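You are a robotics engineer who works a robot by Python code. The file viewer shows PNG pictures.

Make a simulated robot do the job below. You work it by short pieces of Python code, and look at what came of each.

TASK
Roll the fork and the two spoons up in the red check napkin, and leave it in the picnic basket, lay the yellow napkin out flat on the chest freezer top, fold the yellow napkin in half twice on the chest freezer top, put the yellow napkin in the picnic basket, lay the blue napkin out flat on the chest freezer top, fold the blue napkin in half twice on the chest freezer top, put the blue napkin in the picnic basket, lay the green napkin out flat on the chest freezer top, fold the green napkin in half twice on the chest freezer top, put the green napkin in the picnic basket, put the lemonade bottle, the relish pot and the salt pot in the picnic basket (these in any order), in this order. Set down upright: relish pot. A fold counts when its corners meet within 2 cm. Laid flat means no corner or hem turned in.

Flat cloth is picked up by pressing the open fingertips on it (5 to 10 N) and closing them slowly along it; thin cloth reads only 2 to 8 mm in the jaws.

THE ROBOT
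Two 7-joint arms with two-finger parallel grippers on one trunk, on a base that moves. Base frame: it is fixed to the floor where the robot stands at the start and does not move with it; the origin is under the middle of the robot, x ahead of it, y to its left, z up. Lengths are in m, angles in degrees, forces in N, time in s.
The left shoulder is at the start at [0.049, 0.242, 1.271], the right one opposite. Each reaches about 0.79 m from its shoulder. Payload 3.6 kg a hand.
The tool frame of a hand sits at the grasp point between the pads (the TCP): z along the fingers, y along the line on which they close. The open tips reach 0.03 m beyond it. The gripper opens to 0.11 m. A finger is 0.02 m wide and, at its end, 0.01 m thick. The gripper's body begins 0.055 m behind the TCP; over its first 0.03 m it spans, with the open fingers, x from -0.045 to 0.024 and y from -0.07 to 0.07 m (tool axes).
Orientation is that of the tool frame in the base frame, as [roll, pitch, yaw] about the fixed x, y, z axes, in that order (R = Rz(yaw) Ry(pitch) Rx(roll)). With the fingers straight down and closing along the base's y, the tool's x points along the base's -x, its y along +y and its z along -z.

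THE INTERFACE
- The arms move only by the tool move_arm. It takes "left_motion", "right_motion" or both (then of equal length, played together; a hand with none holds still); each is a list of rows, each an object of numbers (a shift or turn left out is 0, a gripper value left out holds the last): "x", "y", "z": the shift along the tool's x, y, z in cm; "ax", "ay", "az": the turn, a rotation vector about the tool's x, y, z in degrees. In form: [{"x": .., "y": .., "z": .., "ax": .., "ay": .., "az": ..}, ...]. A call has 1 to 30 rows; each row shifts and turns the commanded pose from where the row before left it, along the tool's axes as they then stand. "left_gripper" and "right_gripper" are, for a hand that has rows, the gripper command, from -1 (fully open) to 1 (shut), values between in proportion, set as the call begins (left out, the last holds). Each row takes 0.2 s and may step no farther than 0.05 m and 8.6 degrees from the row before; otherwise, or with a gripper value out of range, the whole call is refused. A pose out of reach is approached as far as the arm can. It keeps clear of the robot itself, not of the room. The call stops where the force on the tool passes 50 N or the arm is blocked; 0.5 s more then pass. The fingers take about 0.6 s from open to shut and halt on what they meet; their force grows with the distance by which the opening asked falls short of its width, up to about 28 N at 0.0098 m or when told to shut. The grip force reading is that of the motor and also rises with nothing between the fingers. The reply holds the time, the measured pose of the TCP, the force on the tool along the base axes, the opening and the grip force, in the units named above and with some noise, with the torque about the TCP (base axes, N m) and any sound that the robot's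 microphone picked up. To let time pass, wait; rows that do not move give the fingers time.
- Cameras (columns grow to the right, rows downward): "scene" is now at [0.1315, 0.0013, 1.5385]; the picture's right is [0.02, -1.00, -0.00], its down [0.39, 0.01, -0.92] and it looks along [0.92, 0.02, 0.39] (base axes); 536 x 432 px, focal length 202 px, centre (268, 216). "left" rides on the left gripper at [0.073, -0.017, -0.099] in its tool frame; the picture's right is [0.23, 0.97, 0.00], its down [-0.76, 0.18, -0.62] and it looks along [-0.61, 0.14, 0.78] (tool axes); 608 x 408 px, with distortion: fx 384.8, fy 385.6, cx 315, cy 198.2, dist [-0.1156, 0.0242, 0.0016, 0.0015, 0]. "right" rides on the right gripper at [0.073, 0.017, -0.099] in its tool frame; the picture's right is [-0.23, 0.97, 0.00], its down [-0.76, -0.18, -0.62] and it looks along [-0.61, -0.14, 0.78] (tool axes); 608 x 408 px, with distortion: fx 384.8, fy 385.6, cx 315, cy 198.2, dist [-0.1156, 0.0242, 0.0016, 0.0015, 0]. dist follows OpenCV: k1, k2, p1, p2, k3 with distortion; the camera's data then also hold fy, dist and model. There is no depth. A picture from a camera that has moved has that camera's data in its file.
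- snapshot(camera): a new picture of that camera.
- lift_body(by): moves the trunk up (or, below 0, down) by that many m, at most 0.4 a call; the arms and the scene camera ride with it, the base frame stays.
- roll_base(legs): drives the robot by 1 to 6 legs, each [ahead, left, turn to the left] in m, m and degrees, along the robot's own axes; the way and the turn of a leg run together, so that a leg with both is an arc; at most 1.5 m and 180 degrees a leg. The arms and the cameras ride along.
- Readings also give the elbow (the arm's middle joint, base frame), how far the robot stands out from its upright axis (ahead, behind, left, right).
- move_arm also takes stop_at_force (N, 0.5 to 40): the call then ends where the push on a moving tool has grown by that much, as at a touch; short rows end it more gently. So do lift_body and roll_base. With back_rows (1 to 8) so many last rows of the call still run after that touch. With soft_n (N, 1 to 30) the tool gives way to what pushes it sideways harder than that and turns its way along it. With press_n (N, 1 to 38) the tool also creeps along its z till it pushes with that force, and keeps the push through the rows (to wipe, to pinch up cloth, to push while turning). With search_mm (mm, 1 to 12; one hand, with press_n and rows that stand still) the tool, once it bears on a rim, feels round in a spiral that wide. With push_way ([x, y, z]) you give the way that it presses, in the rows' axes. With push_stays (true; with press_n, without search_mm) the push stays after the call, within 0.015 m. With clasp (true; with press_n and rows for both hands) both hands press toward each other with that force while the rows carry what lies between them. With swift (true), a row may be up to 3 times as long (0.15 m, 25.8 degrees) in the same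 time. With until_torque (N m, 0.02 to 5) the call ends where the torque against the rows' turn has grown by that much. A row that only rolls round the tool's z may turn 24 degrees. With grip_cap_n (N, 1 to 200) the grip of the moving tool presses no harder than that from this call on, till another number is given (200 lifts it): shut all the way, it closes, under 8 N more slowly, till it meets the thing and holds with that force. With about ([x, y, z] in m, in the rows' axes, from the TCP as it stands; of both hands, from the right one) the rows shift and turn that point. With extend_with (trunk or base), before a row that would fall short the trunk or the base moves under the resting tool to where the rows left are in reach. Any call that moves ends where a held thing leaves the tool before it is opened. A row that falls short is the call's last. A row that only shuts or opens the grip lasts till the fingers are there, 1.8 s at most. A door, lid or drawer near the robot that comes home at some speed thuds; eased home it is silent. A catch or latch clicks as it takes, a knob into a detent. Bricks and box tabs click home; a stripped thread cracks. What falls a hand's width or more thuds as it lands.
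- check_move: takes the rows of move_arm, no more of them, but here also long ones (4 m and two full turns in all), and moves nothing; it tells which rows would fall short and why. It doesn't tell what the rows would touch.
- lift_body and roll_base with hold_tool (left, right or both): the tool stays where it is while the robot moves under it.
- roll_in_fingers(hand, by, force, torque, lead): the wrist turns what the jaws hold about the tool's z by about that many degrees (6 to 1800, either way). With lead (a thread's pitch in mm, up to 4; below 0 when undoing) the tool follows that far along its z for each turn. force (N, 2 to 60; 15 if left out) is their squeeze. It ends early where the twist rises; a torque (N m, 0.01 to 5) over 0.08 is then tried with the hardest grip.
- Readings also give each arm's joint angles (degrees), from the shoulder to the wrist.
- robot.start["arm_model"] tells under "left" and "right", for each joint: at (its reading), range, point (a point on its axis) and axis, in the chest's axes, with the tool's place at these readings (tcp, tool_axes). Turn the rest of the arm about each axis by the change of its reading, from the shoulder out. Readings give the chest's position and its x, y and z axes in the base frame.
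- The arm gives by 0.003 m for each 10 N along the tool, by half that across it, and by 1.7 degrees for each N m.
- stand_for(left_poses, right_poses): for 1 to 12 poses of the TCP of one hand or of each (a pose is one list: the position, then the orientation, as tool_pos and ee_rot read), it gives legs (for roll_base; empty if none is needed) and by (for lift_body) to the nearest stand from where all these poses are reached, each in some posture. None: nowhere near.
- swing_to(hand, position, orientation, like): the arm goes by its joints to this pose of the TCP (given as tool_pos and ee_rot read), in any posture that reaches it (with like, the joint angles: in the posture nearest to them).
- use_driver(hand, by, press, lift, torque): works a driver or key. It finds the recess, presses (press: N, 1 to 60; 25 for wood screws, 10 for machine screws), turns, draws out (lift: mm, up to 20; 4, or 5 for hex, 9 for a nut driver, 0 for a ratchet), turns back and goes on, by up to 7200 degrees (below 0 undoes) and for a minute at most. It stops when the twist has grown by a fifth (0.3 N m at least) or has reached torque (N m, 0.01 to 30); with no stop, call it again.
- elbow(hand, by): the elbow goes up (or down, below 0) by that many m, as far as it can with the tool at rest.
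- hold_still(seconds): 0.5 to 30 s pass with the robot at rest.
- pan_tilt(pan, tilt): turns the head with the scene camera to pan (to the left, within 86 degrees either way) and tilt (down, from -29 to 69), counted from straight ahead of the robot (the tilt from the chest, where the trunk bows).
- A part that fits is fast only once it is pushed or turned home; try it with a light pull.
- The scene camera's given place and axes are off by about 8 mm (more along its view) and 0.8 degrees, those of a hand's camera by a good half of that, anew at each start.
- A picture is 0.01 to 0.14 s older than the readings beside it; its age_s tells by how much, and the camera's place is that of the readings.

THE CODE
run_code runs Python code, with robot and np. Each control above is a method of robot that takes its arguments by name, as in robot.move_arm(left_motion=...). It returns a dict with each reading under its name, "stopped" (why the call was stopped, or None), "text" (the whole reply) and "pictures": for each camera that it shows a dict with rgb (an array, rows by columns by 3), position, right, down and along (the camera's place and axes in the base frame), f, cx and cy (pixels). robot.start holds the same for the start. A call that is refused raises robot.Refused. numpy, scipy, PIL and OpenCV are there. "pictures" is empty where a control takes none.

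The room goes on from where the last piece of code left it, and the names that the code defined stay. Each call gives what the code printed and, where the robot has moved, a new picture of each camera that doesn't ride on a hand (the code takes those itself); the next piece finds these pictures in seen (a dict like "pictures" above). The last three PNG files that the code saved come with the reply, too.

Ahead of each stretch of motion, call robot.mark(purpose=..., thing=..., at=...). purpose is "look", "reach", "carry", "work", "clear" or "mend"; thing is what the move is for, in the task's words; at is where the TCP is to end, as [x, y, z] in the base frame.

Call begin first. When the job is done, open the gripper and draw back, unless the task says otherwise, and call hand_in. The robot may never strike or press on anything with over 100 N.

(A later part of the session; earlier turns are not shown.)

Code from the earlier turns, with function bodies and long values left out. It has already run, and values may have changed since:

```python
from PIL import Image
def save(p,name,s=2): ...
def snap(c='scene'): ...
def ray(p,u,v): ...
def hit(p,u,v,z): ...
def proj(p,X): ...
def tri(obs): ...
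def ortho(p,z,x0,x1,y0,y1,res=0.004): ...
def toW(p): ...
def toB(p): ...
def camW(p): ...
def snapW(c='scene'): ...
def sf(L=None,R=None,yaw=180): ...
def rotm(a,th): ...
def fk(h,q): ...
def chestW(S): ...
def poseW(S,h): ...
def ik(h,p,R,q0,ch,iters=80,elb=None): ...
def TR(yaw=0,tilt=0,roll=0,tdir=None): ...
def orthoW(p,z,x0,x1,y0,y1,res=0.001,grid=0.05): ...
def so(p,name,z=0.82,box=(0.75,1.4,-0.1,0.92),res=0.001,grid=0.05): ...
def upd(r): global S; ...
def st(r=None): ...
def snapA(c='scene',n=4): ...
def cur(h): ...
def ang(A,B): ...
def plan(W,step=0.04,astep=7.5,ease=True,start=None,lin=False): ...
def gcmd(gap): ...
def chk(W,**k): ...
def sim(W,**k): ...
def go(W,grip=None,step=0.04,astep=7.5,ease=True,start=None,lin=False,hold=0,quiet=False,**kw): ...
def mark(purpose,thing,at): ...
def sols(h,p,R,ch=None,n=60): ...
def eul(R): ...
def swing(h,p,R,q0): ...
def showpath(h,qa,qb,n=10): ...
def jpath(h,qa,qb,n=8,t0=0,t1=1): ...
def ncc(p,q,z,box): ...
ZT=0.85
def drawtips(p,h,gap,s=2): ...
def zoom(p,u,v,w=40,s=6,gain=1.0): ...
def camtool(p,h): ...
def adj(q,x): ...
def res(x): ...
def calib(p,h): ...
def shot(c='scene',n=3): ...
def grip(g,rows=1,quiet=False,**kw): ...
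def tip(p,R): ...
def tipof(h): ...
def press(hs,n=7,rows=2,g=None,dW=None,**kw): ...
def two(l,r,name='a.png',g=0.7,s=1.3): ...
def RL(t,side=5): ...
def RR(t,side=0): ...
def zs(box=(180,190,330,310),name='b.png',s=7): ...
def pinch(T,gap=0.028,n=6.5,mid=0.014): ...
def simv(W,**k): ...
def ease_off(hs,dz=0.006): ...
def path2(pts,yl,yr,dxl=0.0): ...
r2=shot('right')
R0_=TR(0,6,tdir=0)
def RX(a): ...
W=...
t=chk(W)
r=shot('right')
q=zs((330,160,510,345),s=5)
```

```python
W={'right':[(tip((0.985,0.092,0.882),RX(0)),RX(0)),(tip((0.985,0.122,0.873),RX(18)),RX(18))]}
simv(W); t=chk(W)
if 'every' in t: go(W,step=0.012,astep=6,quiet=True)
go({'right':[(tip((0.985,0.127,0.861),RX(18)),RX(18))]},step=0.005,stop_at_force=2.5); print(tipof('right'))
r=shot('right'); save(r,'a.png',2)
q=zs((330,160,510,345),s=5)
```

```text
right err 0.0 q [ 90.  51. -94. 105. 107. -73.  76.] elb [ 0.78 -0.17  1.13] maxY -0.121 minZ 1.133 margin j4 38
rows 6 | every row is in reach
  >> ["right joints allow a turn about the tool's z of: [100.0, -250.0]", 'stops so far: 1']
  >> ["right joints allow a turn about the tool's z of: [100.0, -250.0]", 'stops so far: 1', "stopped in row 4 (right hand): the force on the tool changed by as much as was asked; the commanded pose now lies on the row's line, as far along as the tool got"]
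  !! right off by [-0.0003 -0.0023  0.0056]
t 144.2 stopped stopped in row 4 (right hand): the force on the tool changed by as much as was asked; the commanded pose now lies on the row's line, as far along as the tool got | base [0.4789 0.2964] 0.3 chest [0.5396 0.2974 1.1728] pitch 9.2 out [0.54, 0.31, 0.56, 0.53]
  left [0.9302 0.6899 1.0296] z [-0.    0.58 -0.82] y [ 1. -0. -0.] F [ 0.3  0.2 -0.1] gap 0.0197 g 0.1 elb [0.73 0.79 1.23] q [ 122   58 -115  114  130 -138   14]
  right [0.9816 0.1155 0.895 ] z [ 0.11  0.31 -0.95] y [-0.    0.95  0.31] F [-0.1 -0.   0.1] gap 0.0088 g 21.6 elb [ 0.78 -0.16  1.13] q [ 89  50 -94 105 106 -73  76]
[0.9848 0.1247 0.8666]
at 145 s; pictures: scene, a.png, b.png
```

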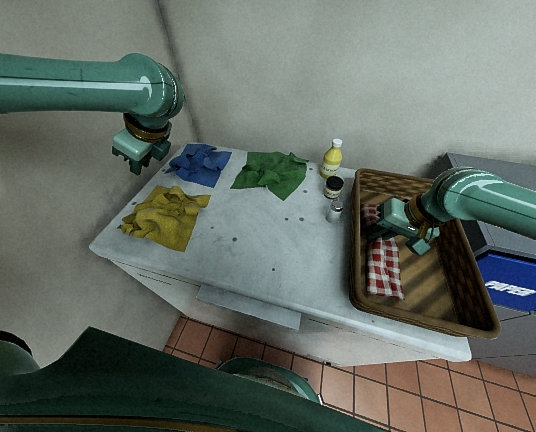

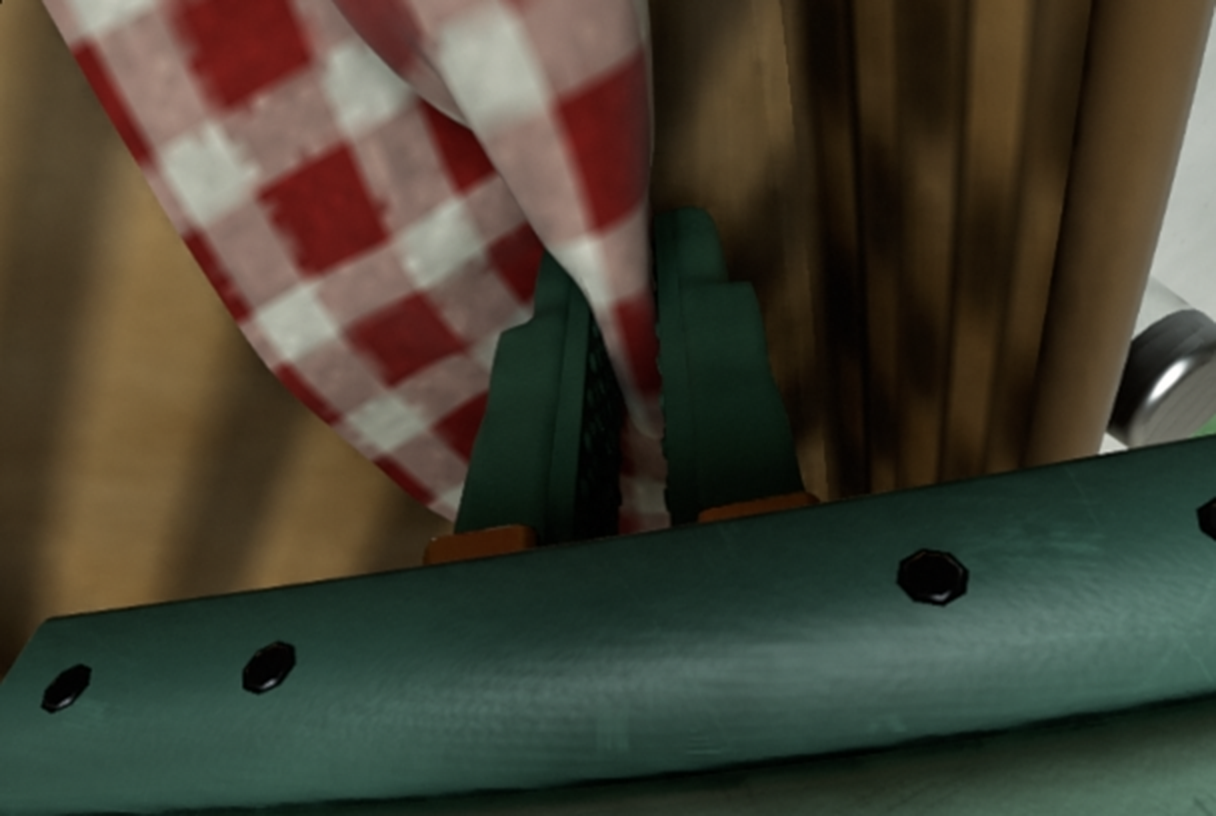

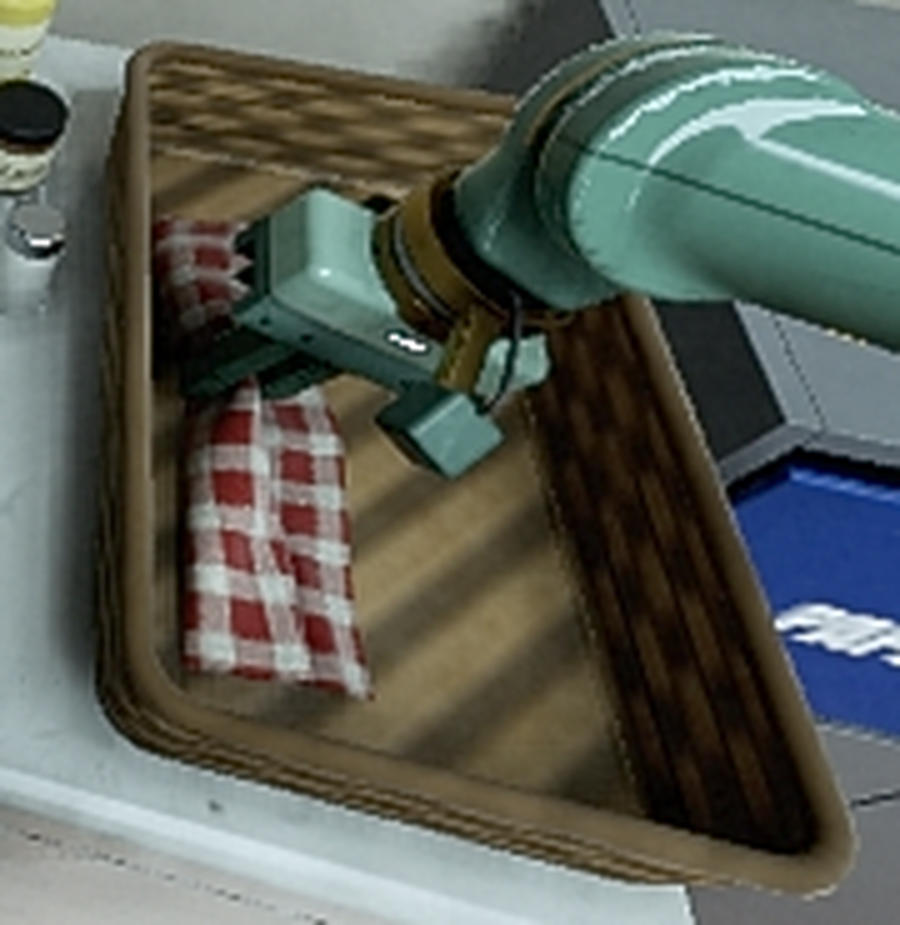

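```python
mark('work','red check napkin',(0.982,0.105,0.896))
go({'right':[(tip((0.985,0.121,0.871),RX(33)),RX(33))]},step=0.01,astep=5,stop_at_force=6,quiet=True); print(tipof('right'))
mark('clear','red check napkin',(0.96,0.09,1.0))
p,R=cur('right')
go({'right':[(p+[0,-0.002,0.008],R)]},grip={'right':0.032},step=0.004,ease=False,quiet=True)
go({'right':[(p+[0,-0.024,0.05],R),((0.93,0.10,1.02),TR(0,6))]},grip={'right':0.04},step=0.025)
r=shot('right'); save(r,'a.png',2)
q=zs((330,160,510,345),s=5)
```

```text
>> ["right joints allow a turn about the tool's z of: [120.0, -240.0]", 'stops so far: 1']
[0.9847 0.1205 0.8704]
  >> ["right joints allow a turn about the tool's z of: [120.0, -240.0]", 'stops so far: 1']
  >> ["right joints allow a turn about the tool's z of: [90.0, -310.0]", 'stops so far: 1']
t 150.0 stopped None | base [0.4789 0.2964] 0.2 chest [0.5399 0.2972 1.1728] pitch 9.3 out [0.51, 0.31, 0.56, 0.53]
  left [0.9305 0.6898 1.0296] z [-0.    0.58 -0.82] y [ 1. -0. -0.] F [ 0.5  0.2 -0.1] gap 0.0197 g 0.1 elb [0.73 0.79 1.23] q [ 122   58 -115  114  130 -138   14]
  right [0.93   0.0992 1.0198] z [ 0.1   0.   -0.99] y [-0.  1.  0.] F [-0.2  0.4 -0.3] gap 0.0403 g 0.0 elb [ 0.78 -0.16  1.22] q [ 112   50  -98  119  125 -104  102]
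at 150 s; pictures: scene, a.png, b.png
```

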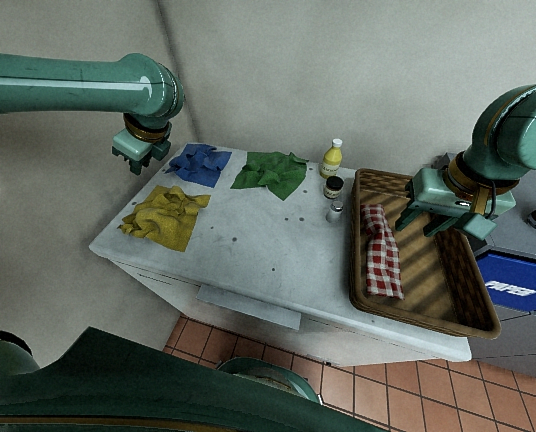

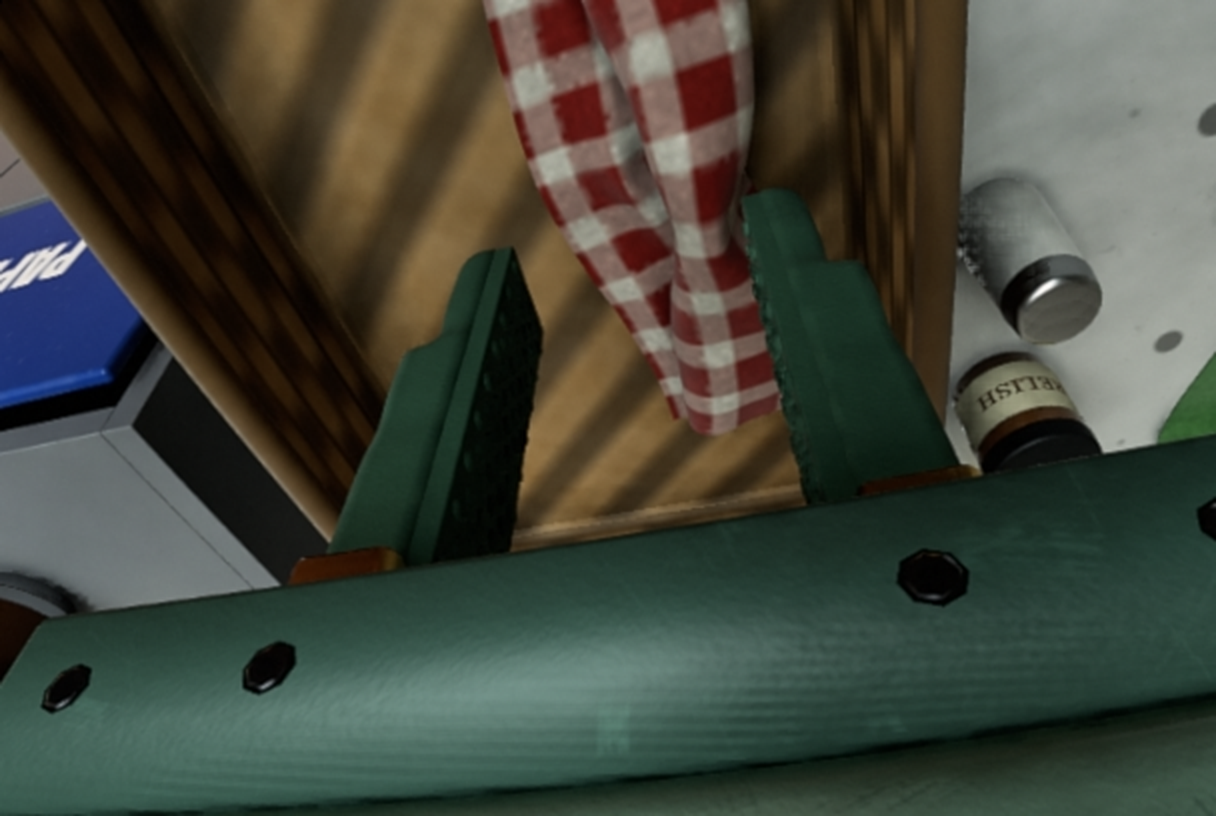

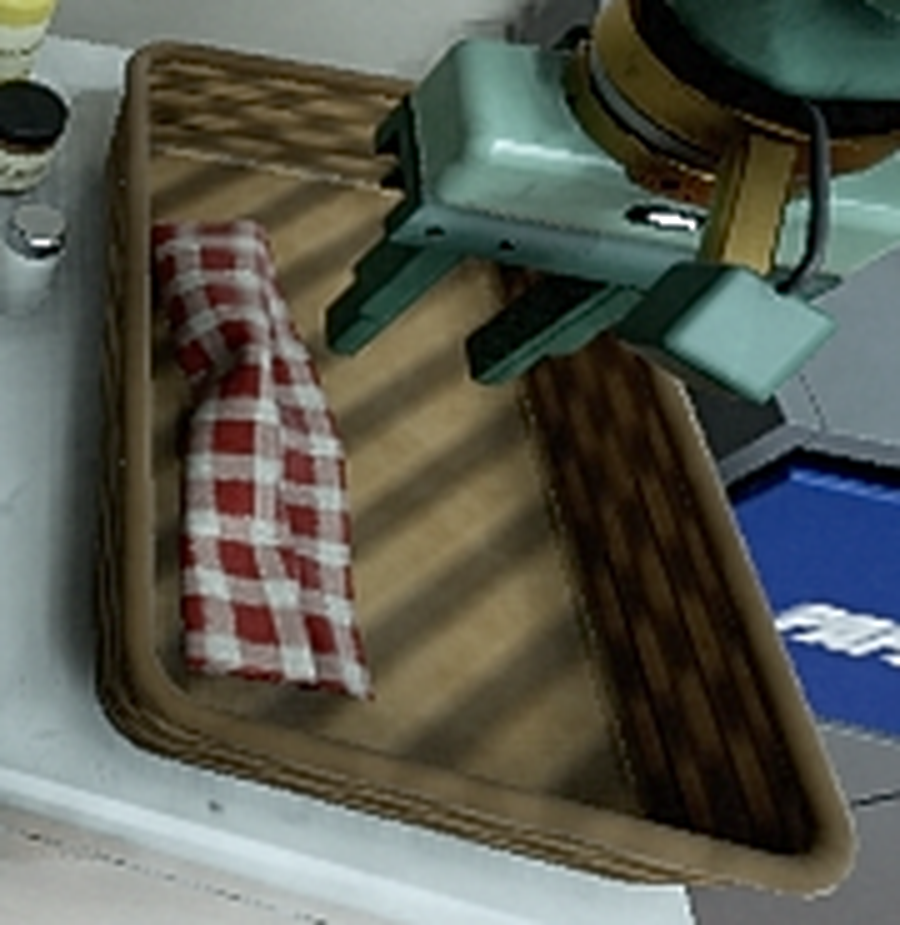

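```python
rR=r; qR=q
Image.fromarray(np.concatenate([orthoW(r,0.868,0.80,1.20,-0.06,0.22,0.0005,0.02),orthoW(q,0.868,0.80,1.20,-0.06,0.22,0.0005,0.02)],1)).save('a.png')
```

```text
at 150 s; pictures: a.png
```

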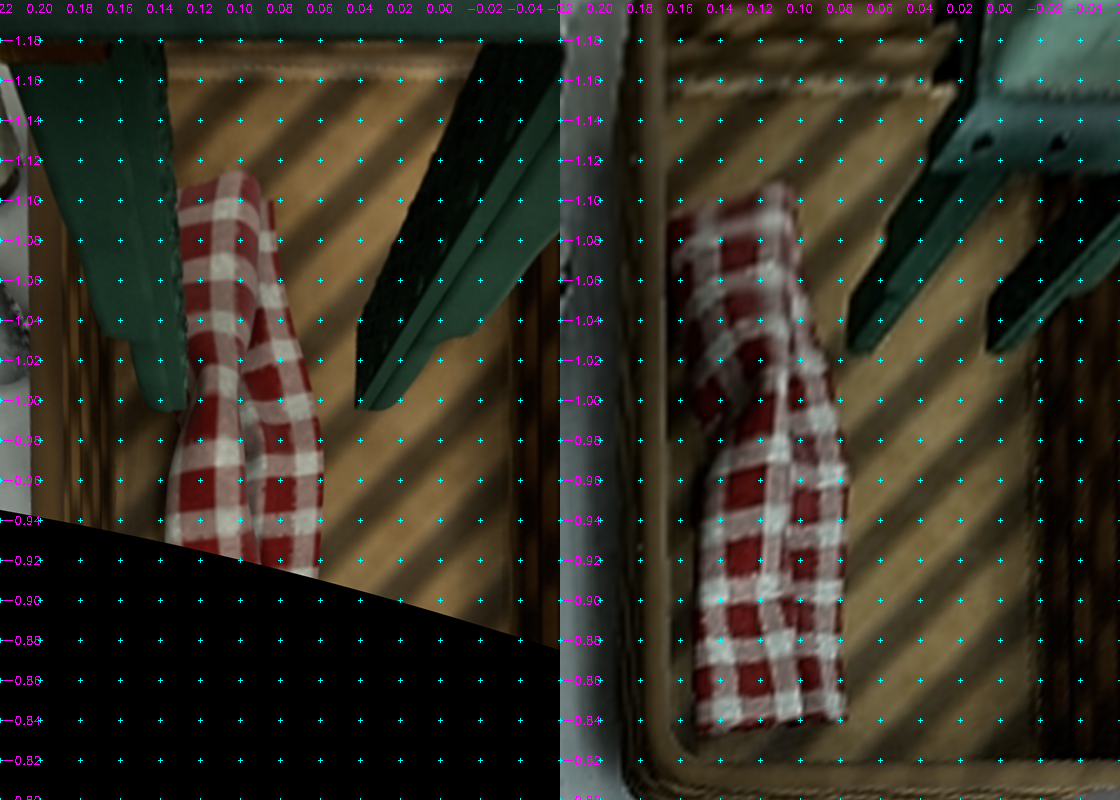

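```python
Rr=TR(90)
W={'right':[(tip((0.94,0.12,0.95),Rr),TR(70)),(tip((0.94,0.119,0.90),Rr),Rr)]}
simv(W); t=chk(W)
mark('reach','red check napkin',(0.94,0.119,0.91))
go(W,grip={'right':0.075},step=0.025,quiet=True)
go({'right':[(tip((0.94,0.119,0.868),Rr),Rr)]},step=0.005,stop_at_force=1.5); print(tipof('right'))
r=shot('right'); save(r,'a.png',2)
q=zs((330,160,510,345),s=5)
```

```text
right err 0.0002 q [  87.   44.  -84.  111.  117. -110.   13.] elb [ 0.8  -0.14  1.12] maxY -0.137 minZ 1.121 margin j4 25
rows 14 | every row is in reach
  >> ["right joints allow a turn about the tool's z of: [180.0, -210.0]", 'stops so far: 1']
  >> ["right joints allow a turn about the tool's z of: [170.0, -210.0]", 'stops so far: 1', "stopped in row 6 (right hand): the force on the tool changed by as much as was asked; the commanded pose now lies on the row's line, as far along as the tool got"]
  !! right off by [0.0001 0.0007 0.0136]
t 154.8 stopped stopped in row 6 (right hand): the force on the tool changed by as much as was asked; the commanded pose now lies on the row's line, as far along as the tool got | base [0.4789 0.2964] 0.3 chest [0.5396 0.2974 1.1728] pitch 9.2 out [0.51, 0.31, 0.56, 0.5]
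  left [0.9302 0.6899 1.0296] z [-0.    0.58 -0.82] y [ 1. -0. -0.] F [ 0.3  0.2 -0.1] gap 0.0197 g 0.0 elb [0.73 0.79 1.23] q [ 122   58 -115  114  130 -138   14]
  right [0.9401 0.1197 0.9116] z [ 0.01 -0.   -1.  ] y [-1.    0.01 -0.01] F [-0.2  0.1  0.5] gap 0.0754 g 0.0 elb [ 0.8  -0.14  1.11] q [  86   44  -86  111  113 -108   12]
[0.9404 0.1197 0.8816]
at 155 s; pictures: scene, a.png, b.png
```

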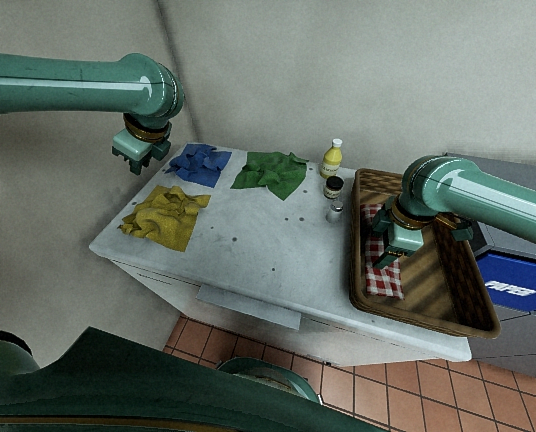

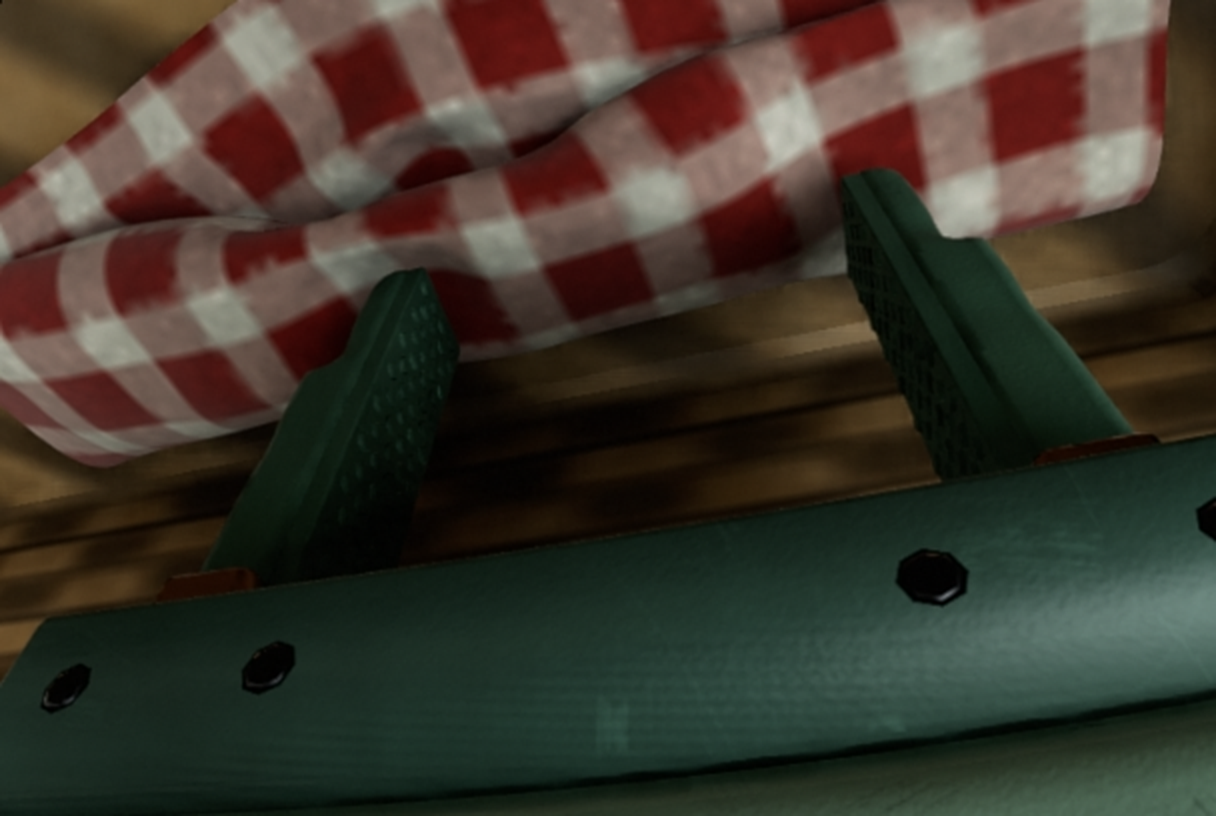

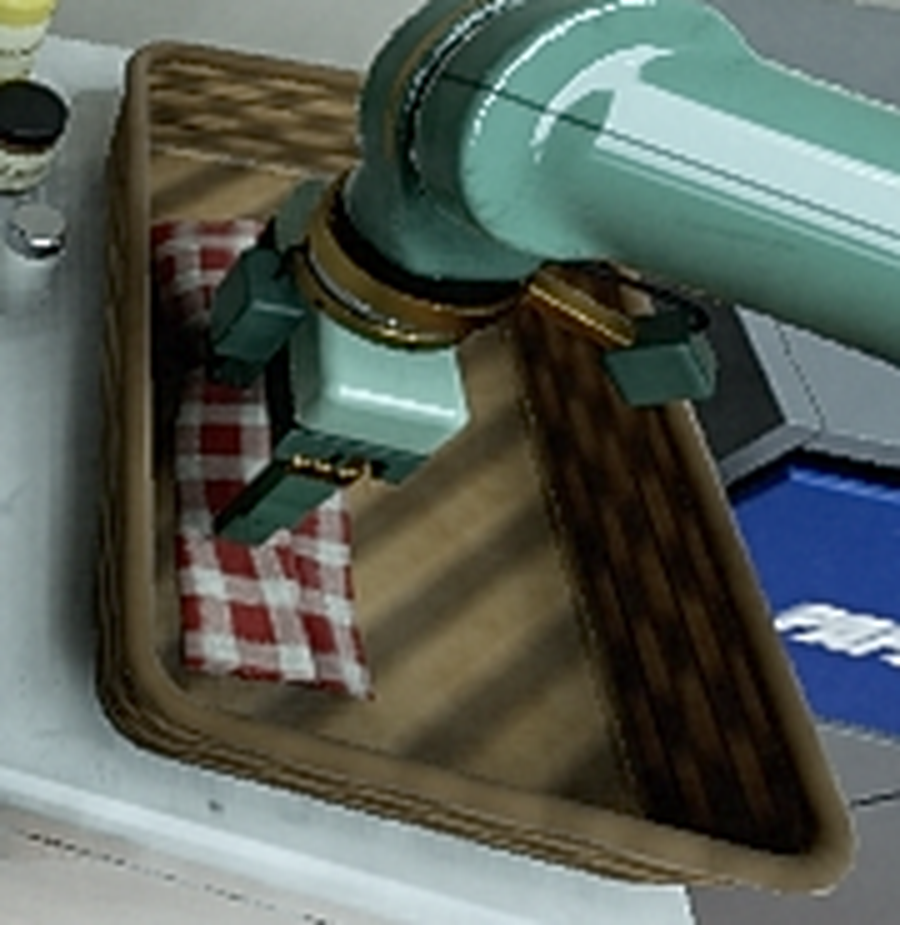

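```python
mark('work','red check napkin',(0.94,0.075,0.905))
press(['right'],2,rows=5,dW=(0,-0.03,0))
r=shot('right'); save(r,'a.png',2)
q=zs((330,160,510,345),s=5)
```

```text
press [('right', array([0.9397, 0.0896, 0.8792]), array([-0.2,  0.3, -0.3]), 0.0754, 0.0)] None 156.3
at 156 s; pictures: scene, a.png, b.png
```

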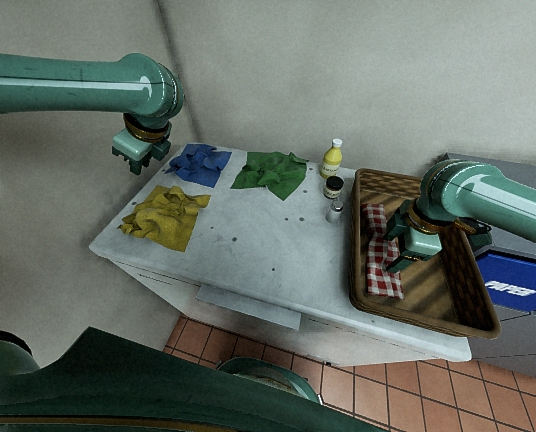

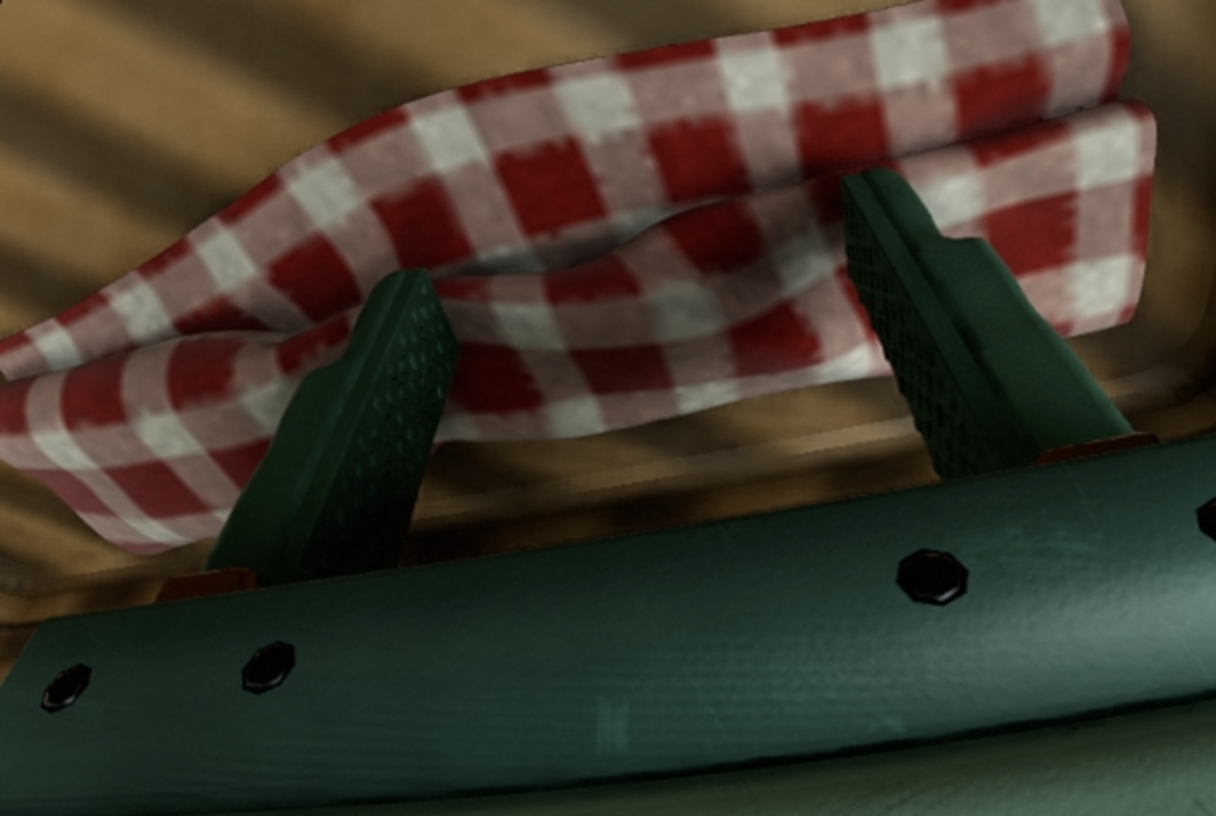

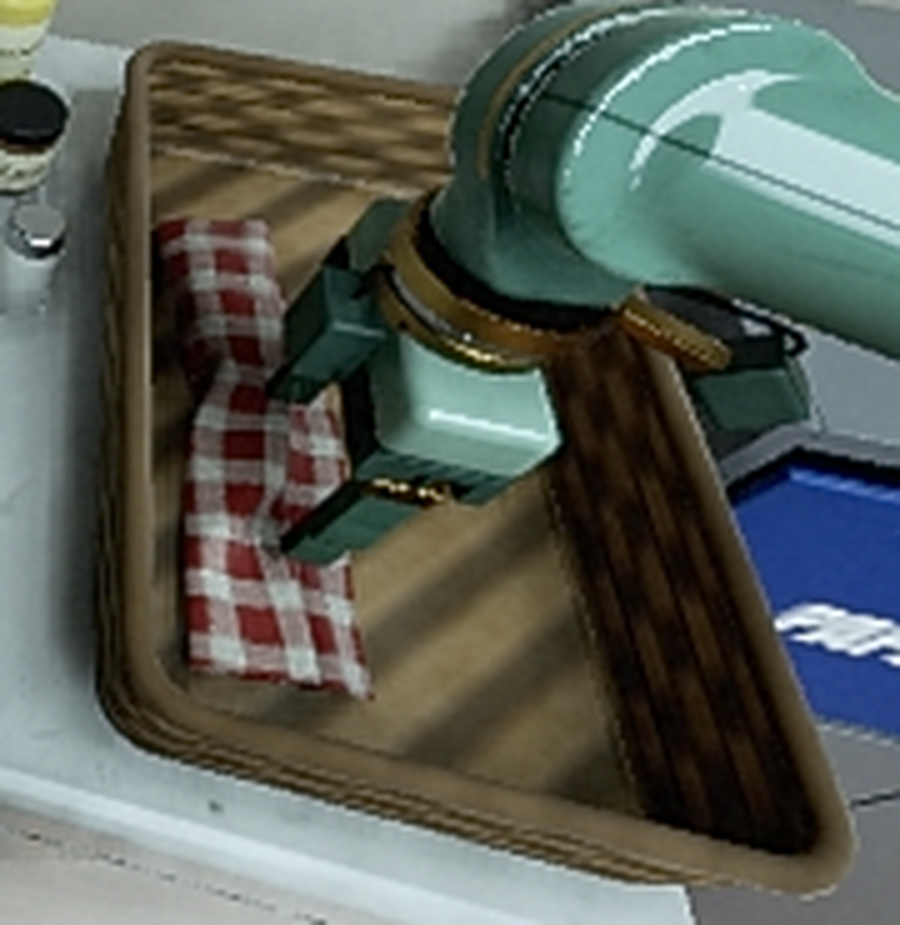

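```python
go({'right':[(tip((0.94,0.092,0.899),Rr),Rr),(tip((0.94,0.138,0.899),Rr),Rr)]},step=0.015,quiet=True)
go({'right':[(tip((0.94,0.138,0.872),Rr),Rr)]},step=0.006,stop_at_force=3,quiet=True); print(tipof('right'))
z0=tipof('right')[2]
go({'right':[(tip((0.94,0.10,z0),Rr),Rr)]},step=0.005,stop_at_force=8); print(tipof('right'))
r=shot('right'); save(r,'a.png',2)
q=zs((330,160,510,345),s=5)
```

```text
>> ["right joints allow a turn about the tool's z of: [180.0, -210.0]", 'stops so far: 1']
  >> ["right joints allow a turn about the tool's z of: [170.0, -210.0]", 'stops so far: 1']
[0.94   0.1376 0.8715]
  >> ["right joints allow a turn about the tool's z of: [170.0, -190.0]", 'stops so far: 1']
t 161.9 stopped None | base [0.4789 0.2964] 0.3 chest [0.5397 0.2974 1.1728] pitch 9.2 out [0.51, 0.31, 0.56, 0.51]
  left [0.9303 0.69   1.0296] z [-0.    0.58 -0.82] y [ 1. -0. -0.] F [0.5 0.3 0. ] gap 0.0197 g 0.1 elb [0.73 0.79 1.23] q [ 122   58 -115  114  130 -138   14]
  right [0.9399 0.0998 0.9022] z [ 0.01  0.   -1.  ] y [-1.    0.   -0.01] F [0.  0.8 1.9] gap 0.0754 g 0.4 elb [ 0.79 -0.15  1.11] q [  84   47  -86  111  111 -106    9]
[0.9401 0.0999 0.8722]
at 162 s; pictures: scene, a.png, b.png
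```

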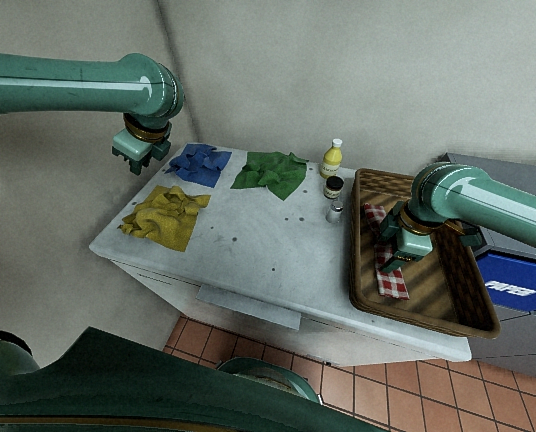

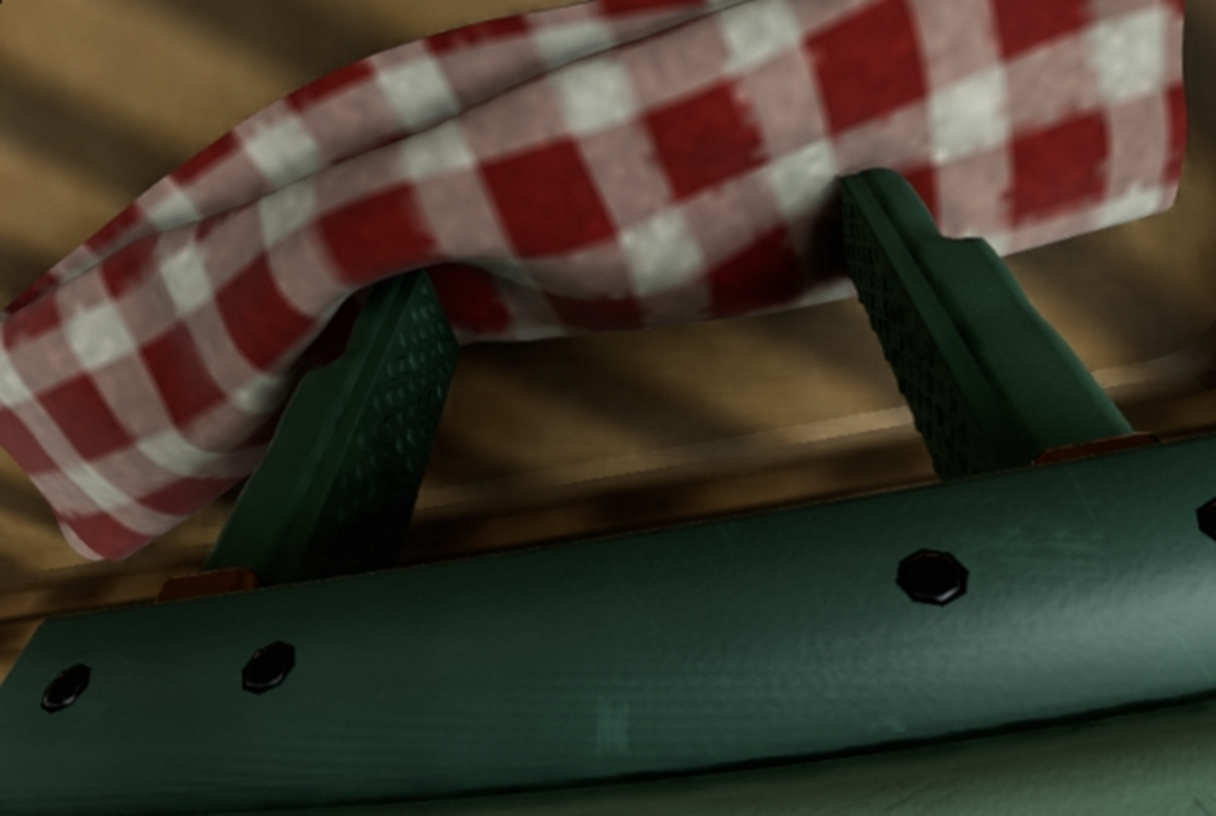

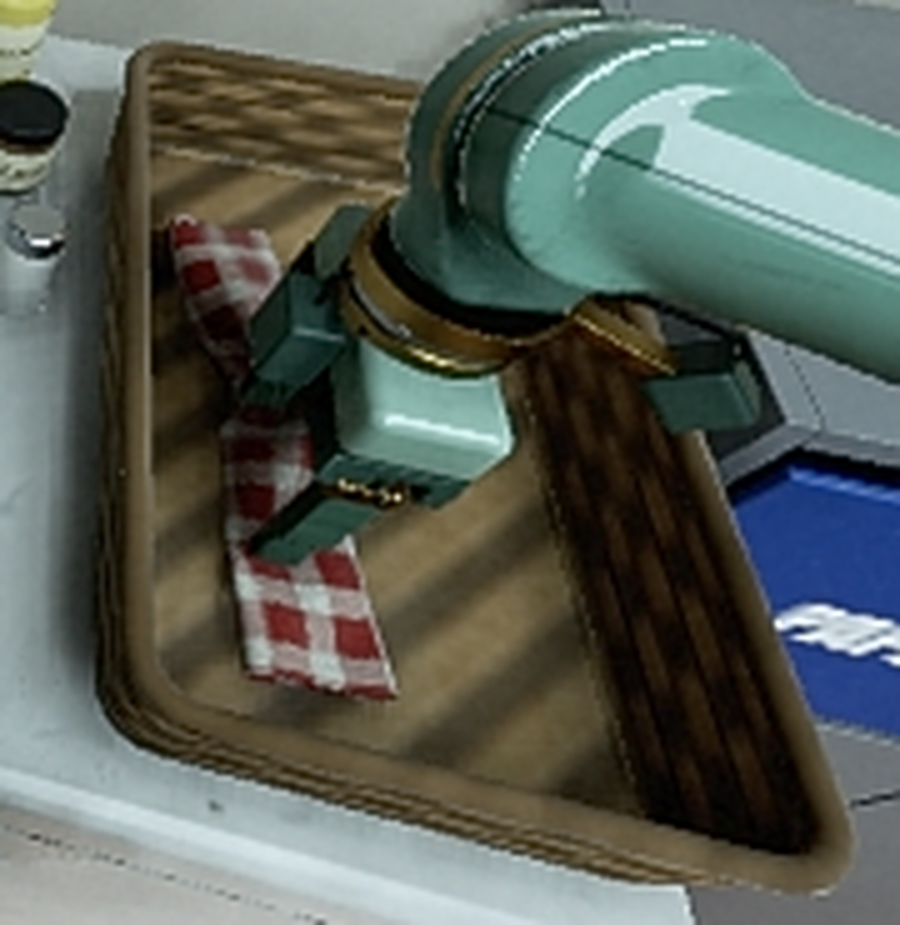

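```python
mark('clear','red check napkin',(0.93,0.12,1.02))
go({'right':[(tip((0.94,0.101,0.90),Rr),Rr),((0.94,0.10,1.03),TR(80))]},step=0.03)
r=shot('right'); q=zs((330,160,510,345),s=5)
Image.fromarray(np.concatenate([orthoW(r,0.87,0.80,1.20,-0.06,0.22,0.0005,0.02),orthoW(q,0.87,0.80,1.20,-0.06,0.22,0.0005,0.02)],1)).save('a.png')
```

```text
>> ["right joints allow a turn about the tool's z of: [180.0, -230.0]", 'stops so far: 1']
t 163.7 stopped None | base [0.4789 0.2964] 0.2 chest [0.5399 0.2973 1.1728] pitch 9.3 out [0.52, 0.31, 0.56, 0.51]
  left [0.9305 0.6898 1.0295] z [-0.    0.58 -0.82] y [ 1. -0. -0.] F [0.4 0.1 0. ] gap 0.0197 g 0.1 elb [0.73 0.79 1.23] q [ 122   58 -115  114  130 -138   14]
  right [0.941  0.1001 1.0296] z [-0.01  0.   -1.  ] y [-0.98  0.17  0.01] F [ 0.1  0.  -0.6] gap 0.0754 g 0.0 elb [ 0.8  -0.15  1.19] q [ 105   47  -87  111  135 -117   25]
at 164 s; pictures: scene, b.png, a.png
```

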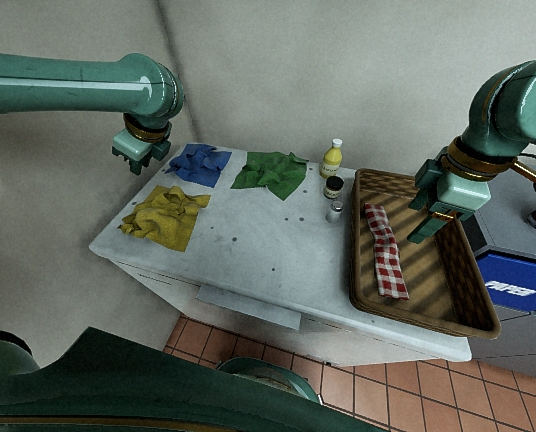

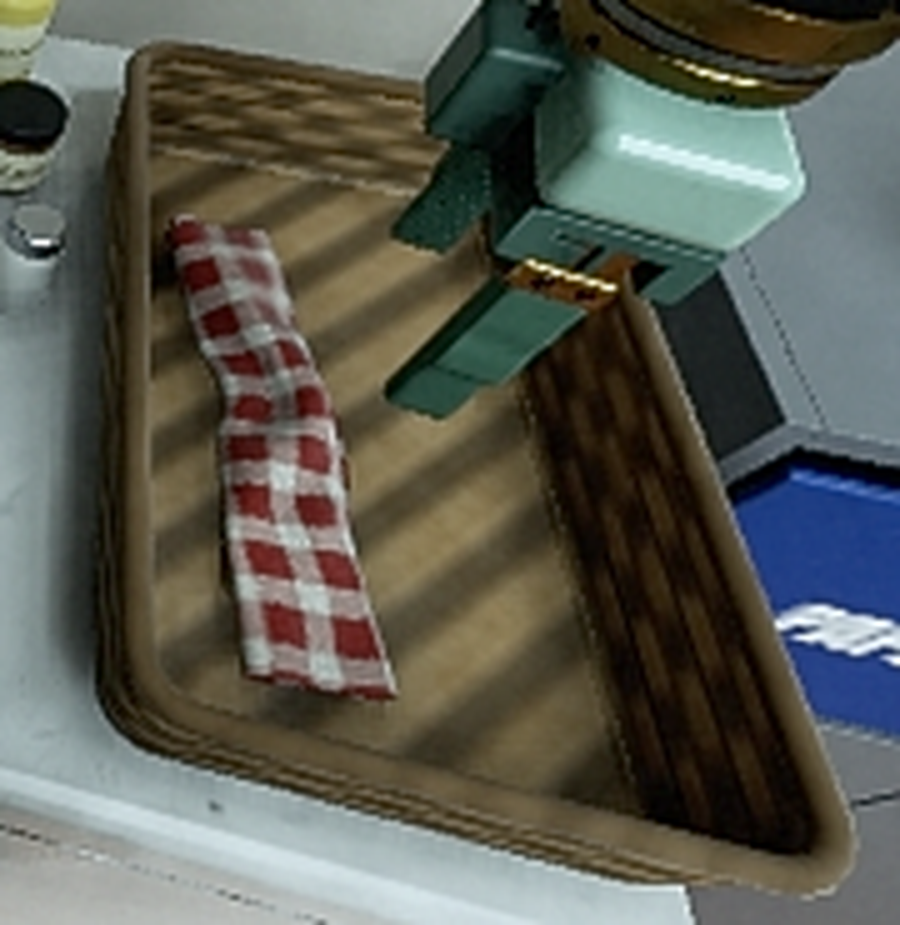

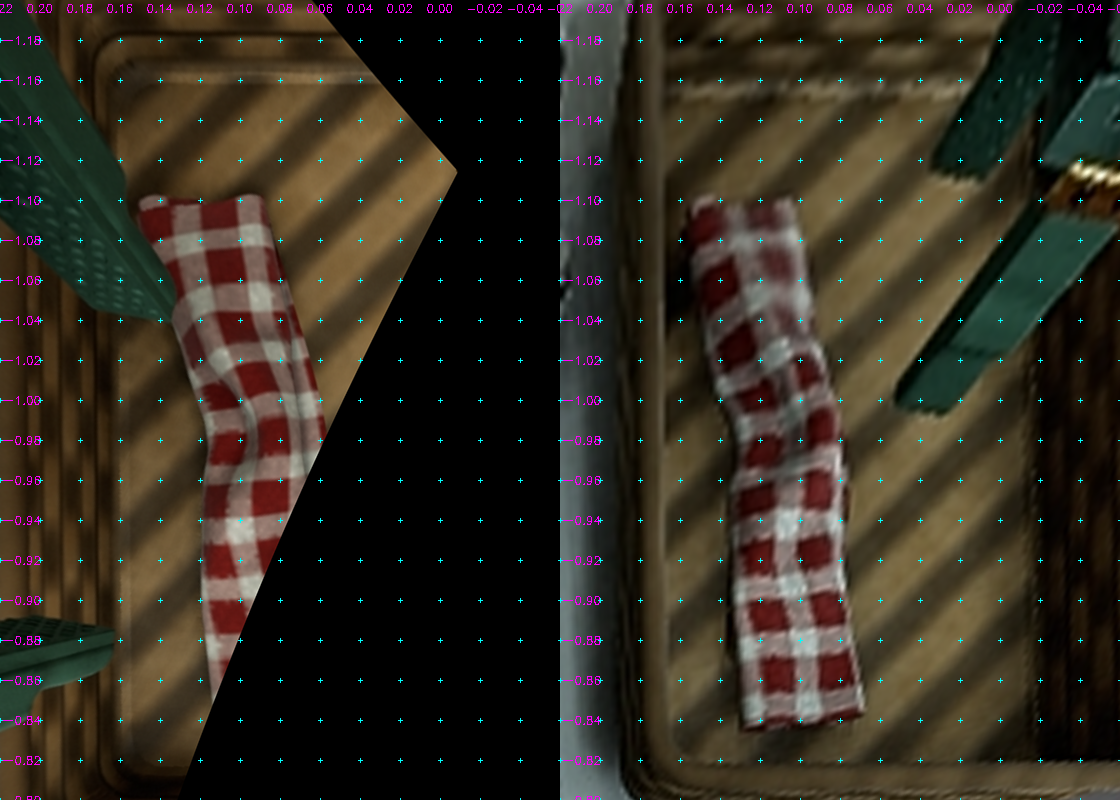

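```python
l=shot('left',5); q=shot('scene',5); lY=l; qY=q
def gam(im,g=0.8): return (255*(im/255.)**g).astype(np.uint8)
Image.fromarray(gam(np.concatenate([orthoW(l,0.856,0.76,1.10,0.54,0.88,0.0005,0.02),orthoW(q,0.856,0.76,1.10,0.54,0.88,0.0005,0.02)],1))).save('a.png')
im=Image.fromarray(gam(l['rgb'])).crop((100,10,440,290)); im.resize((im.width*4,im.height*4),Image.LANCZOS).save('b.png')
so(q,'c.png',ZT,(0.74,1.32,0.16,0.88),0.0006)
```

```text
at 164 s; pictures: a.png, b.png, c.png
```

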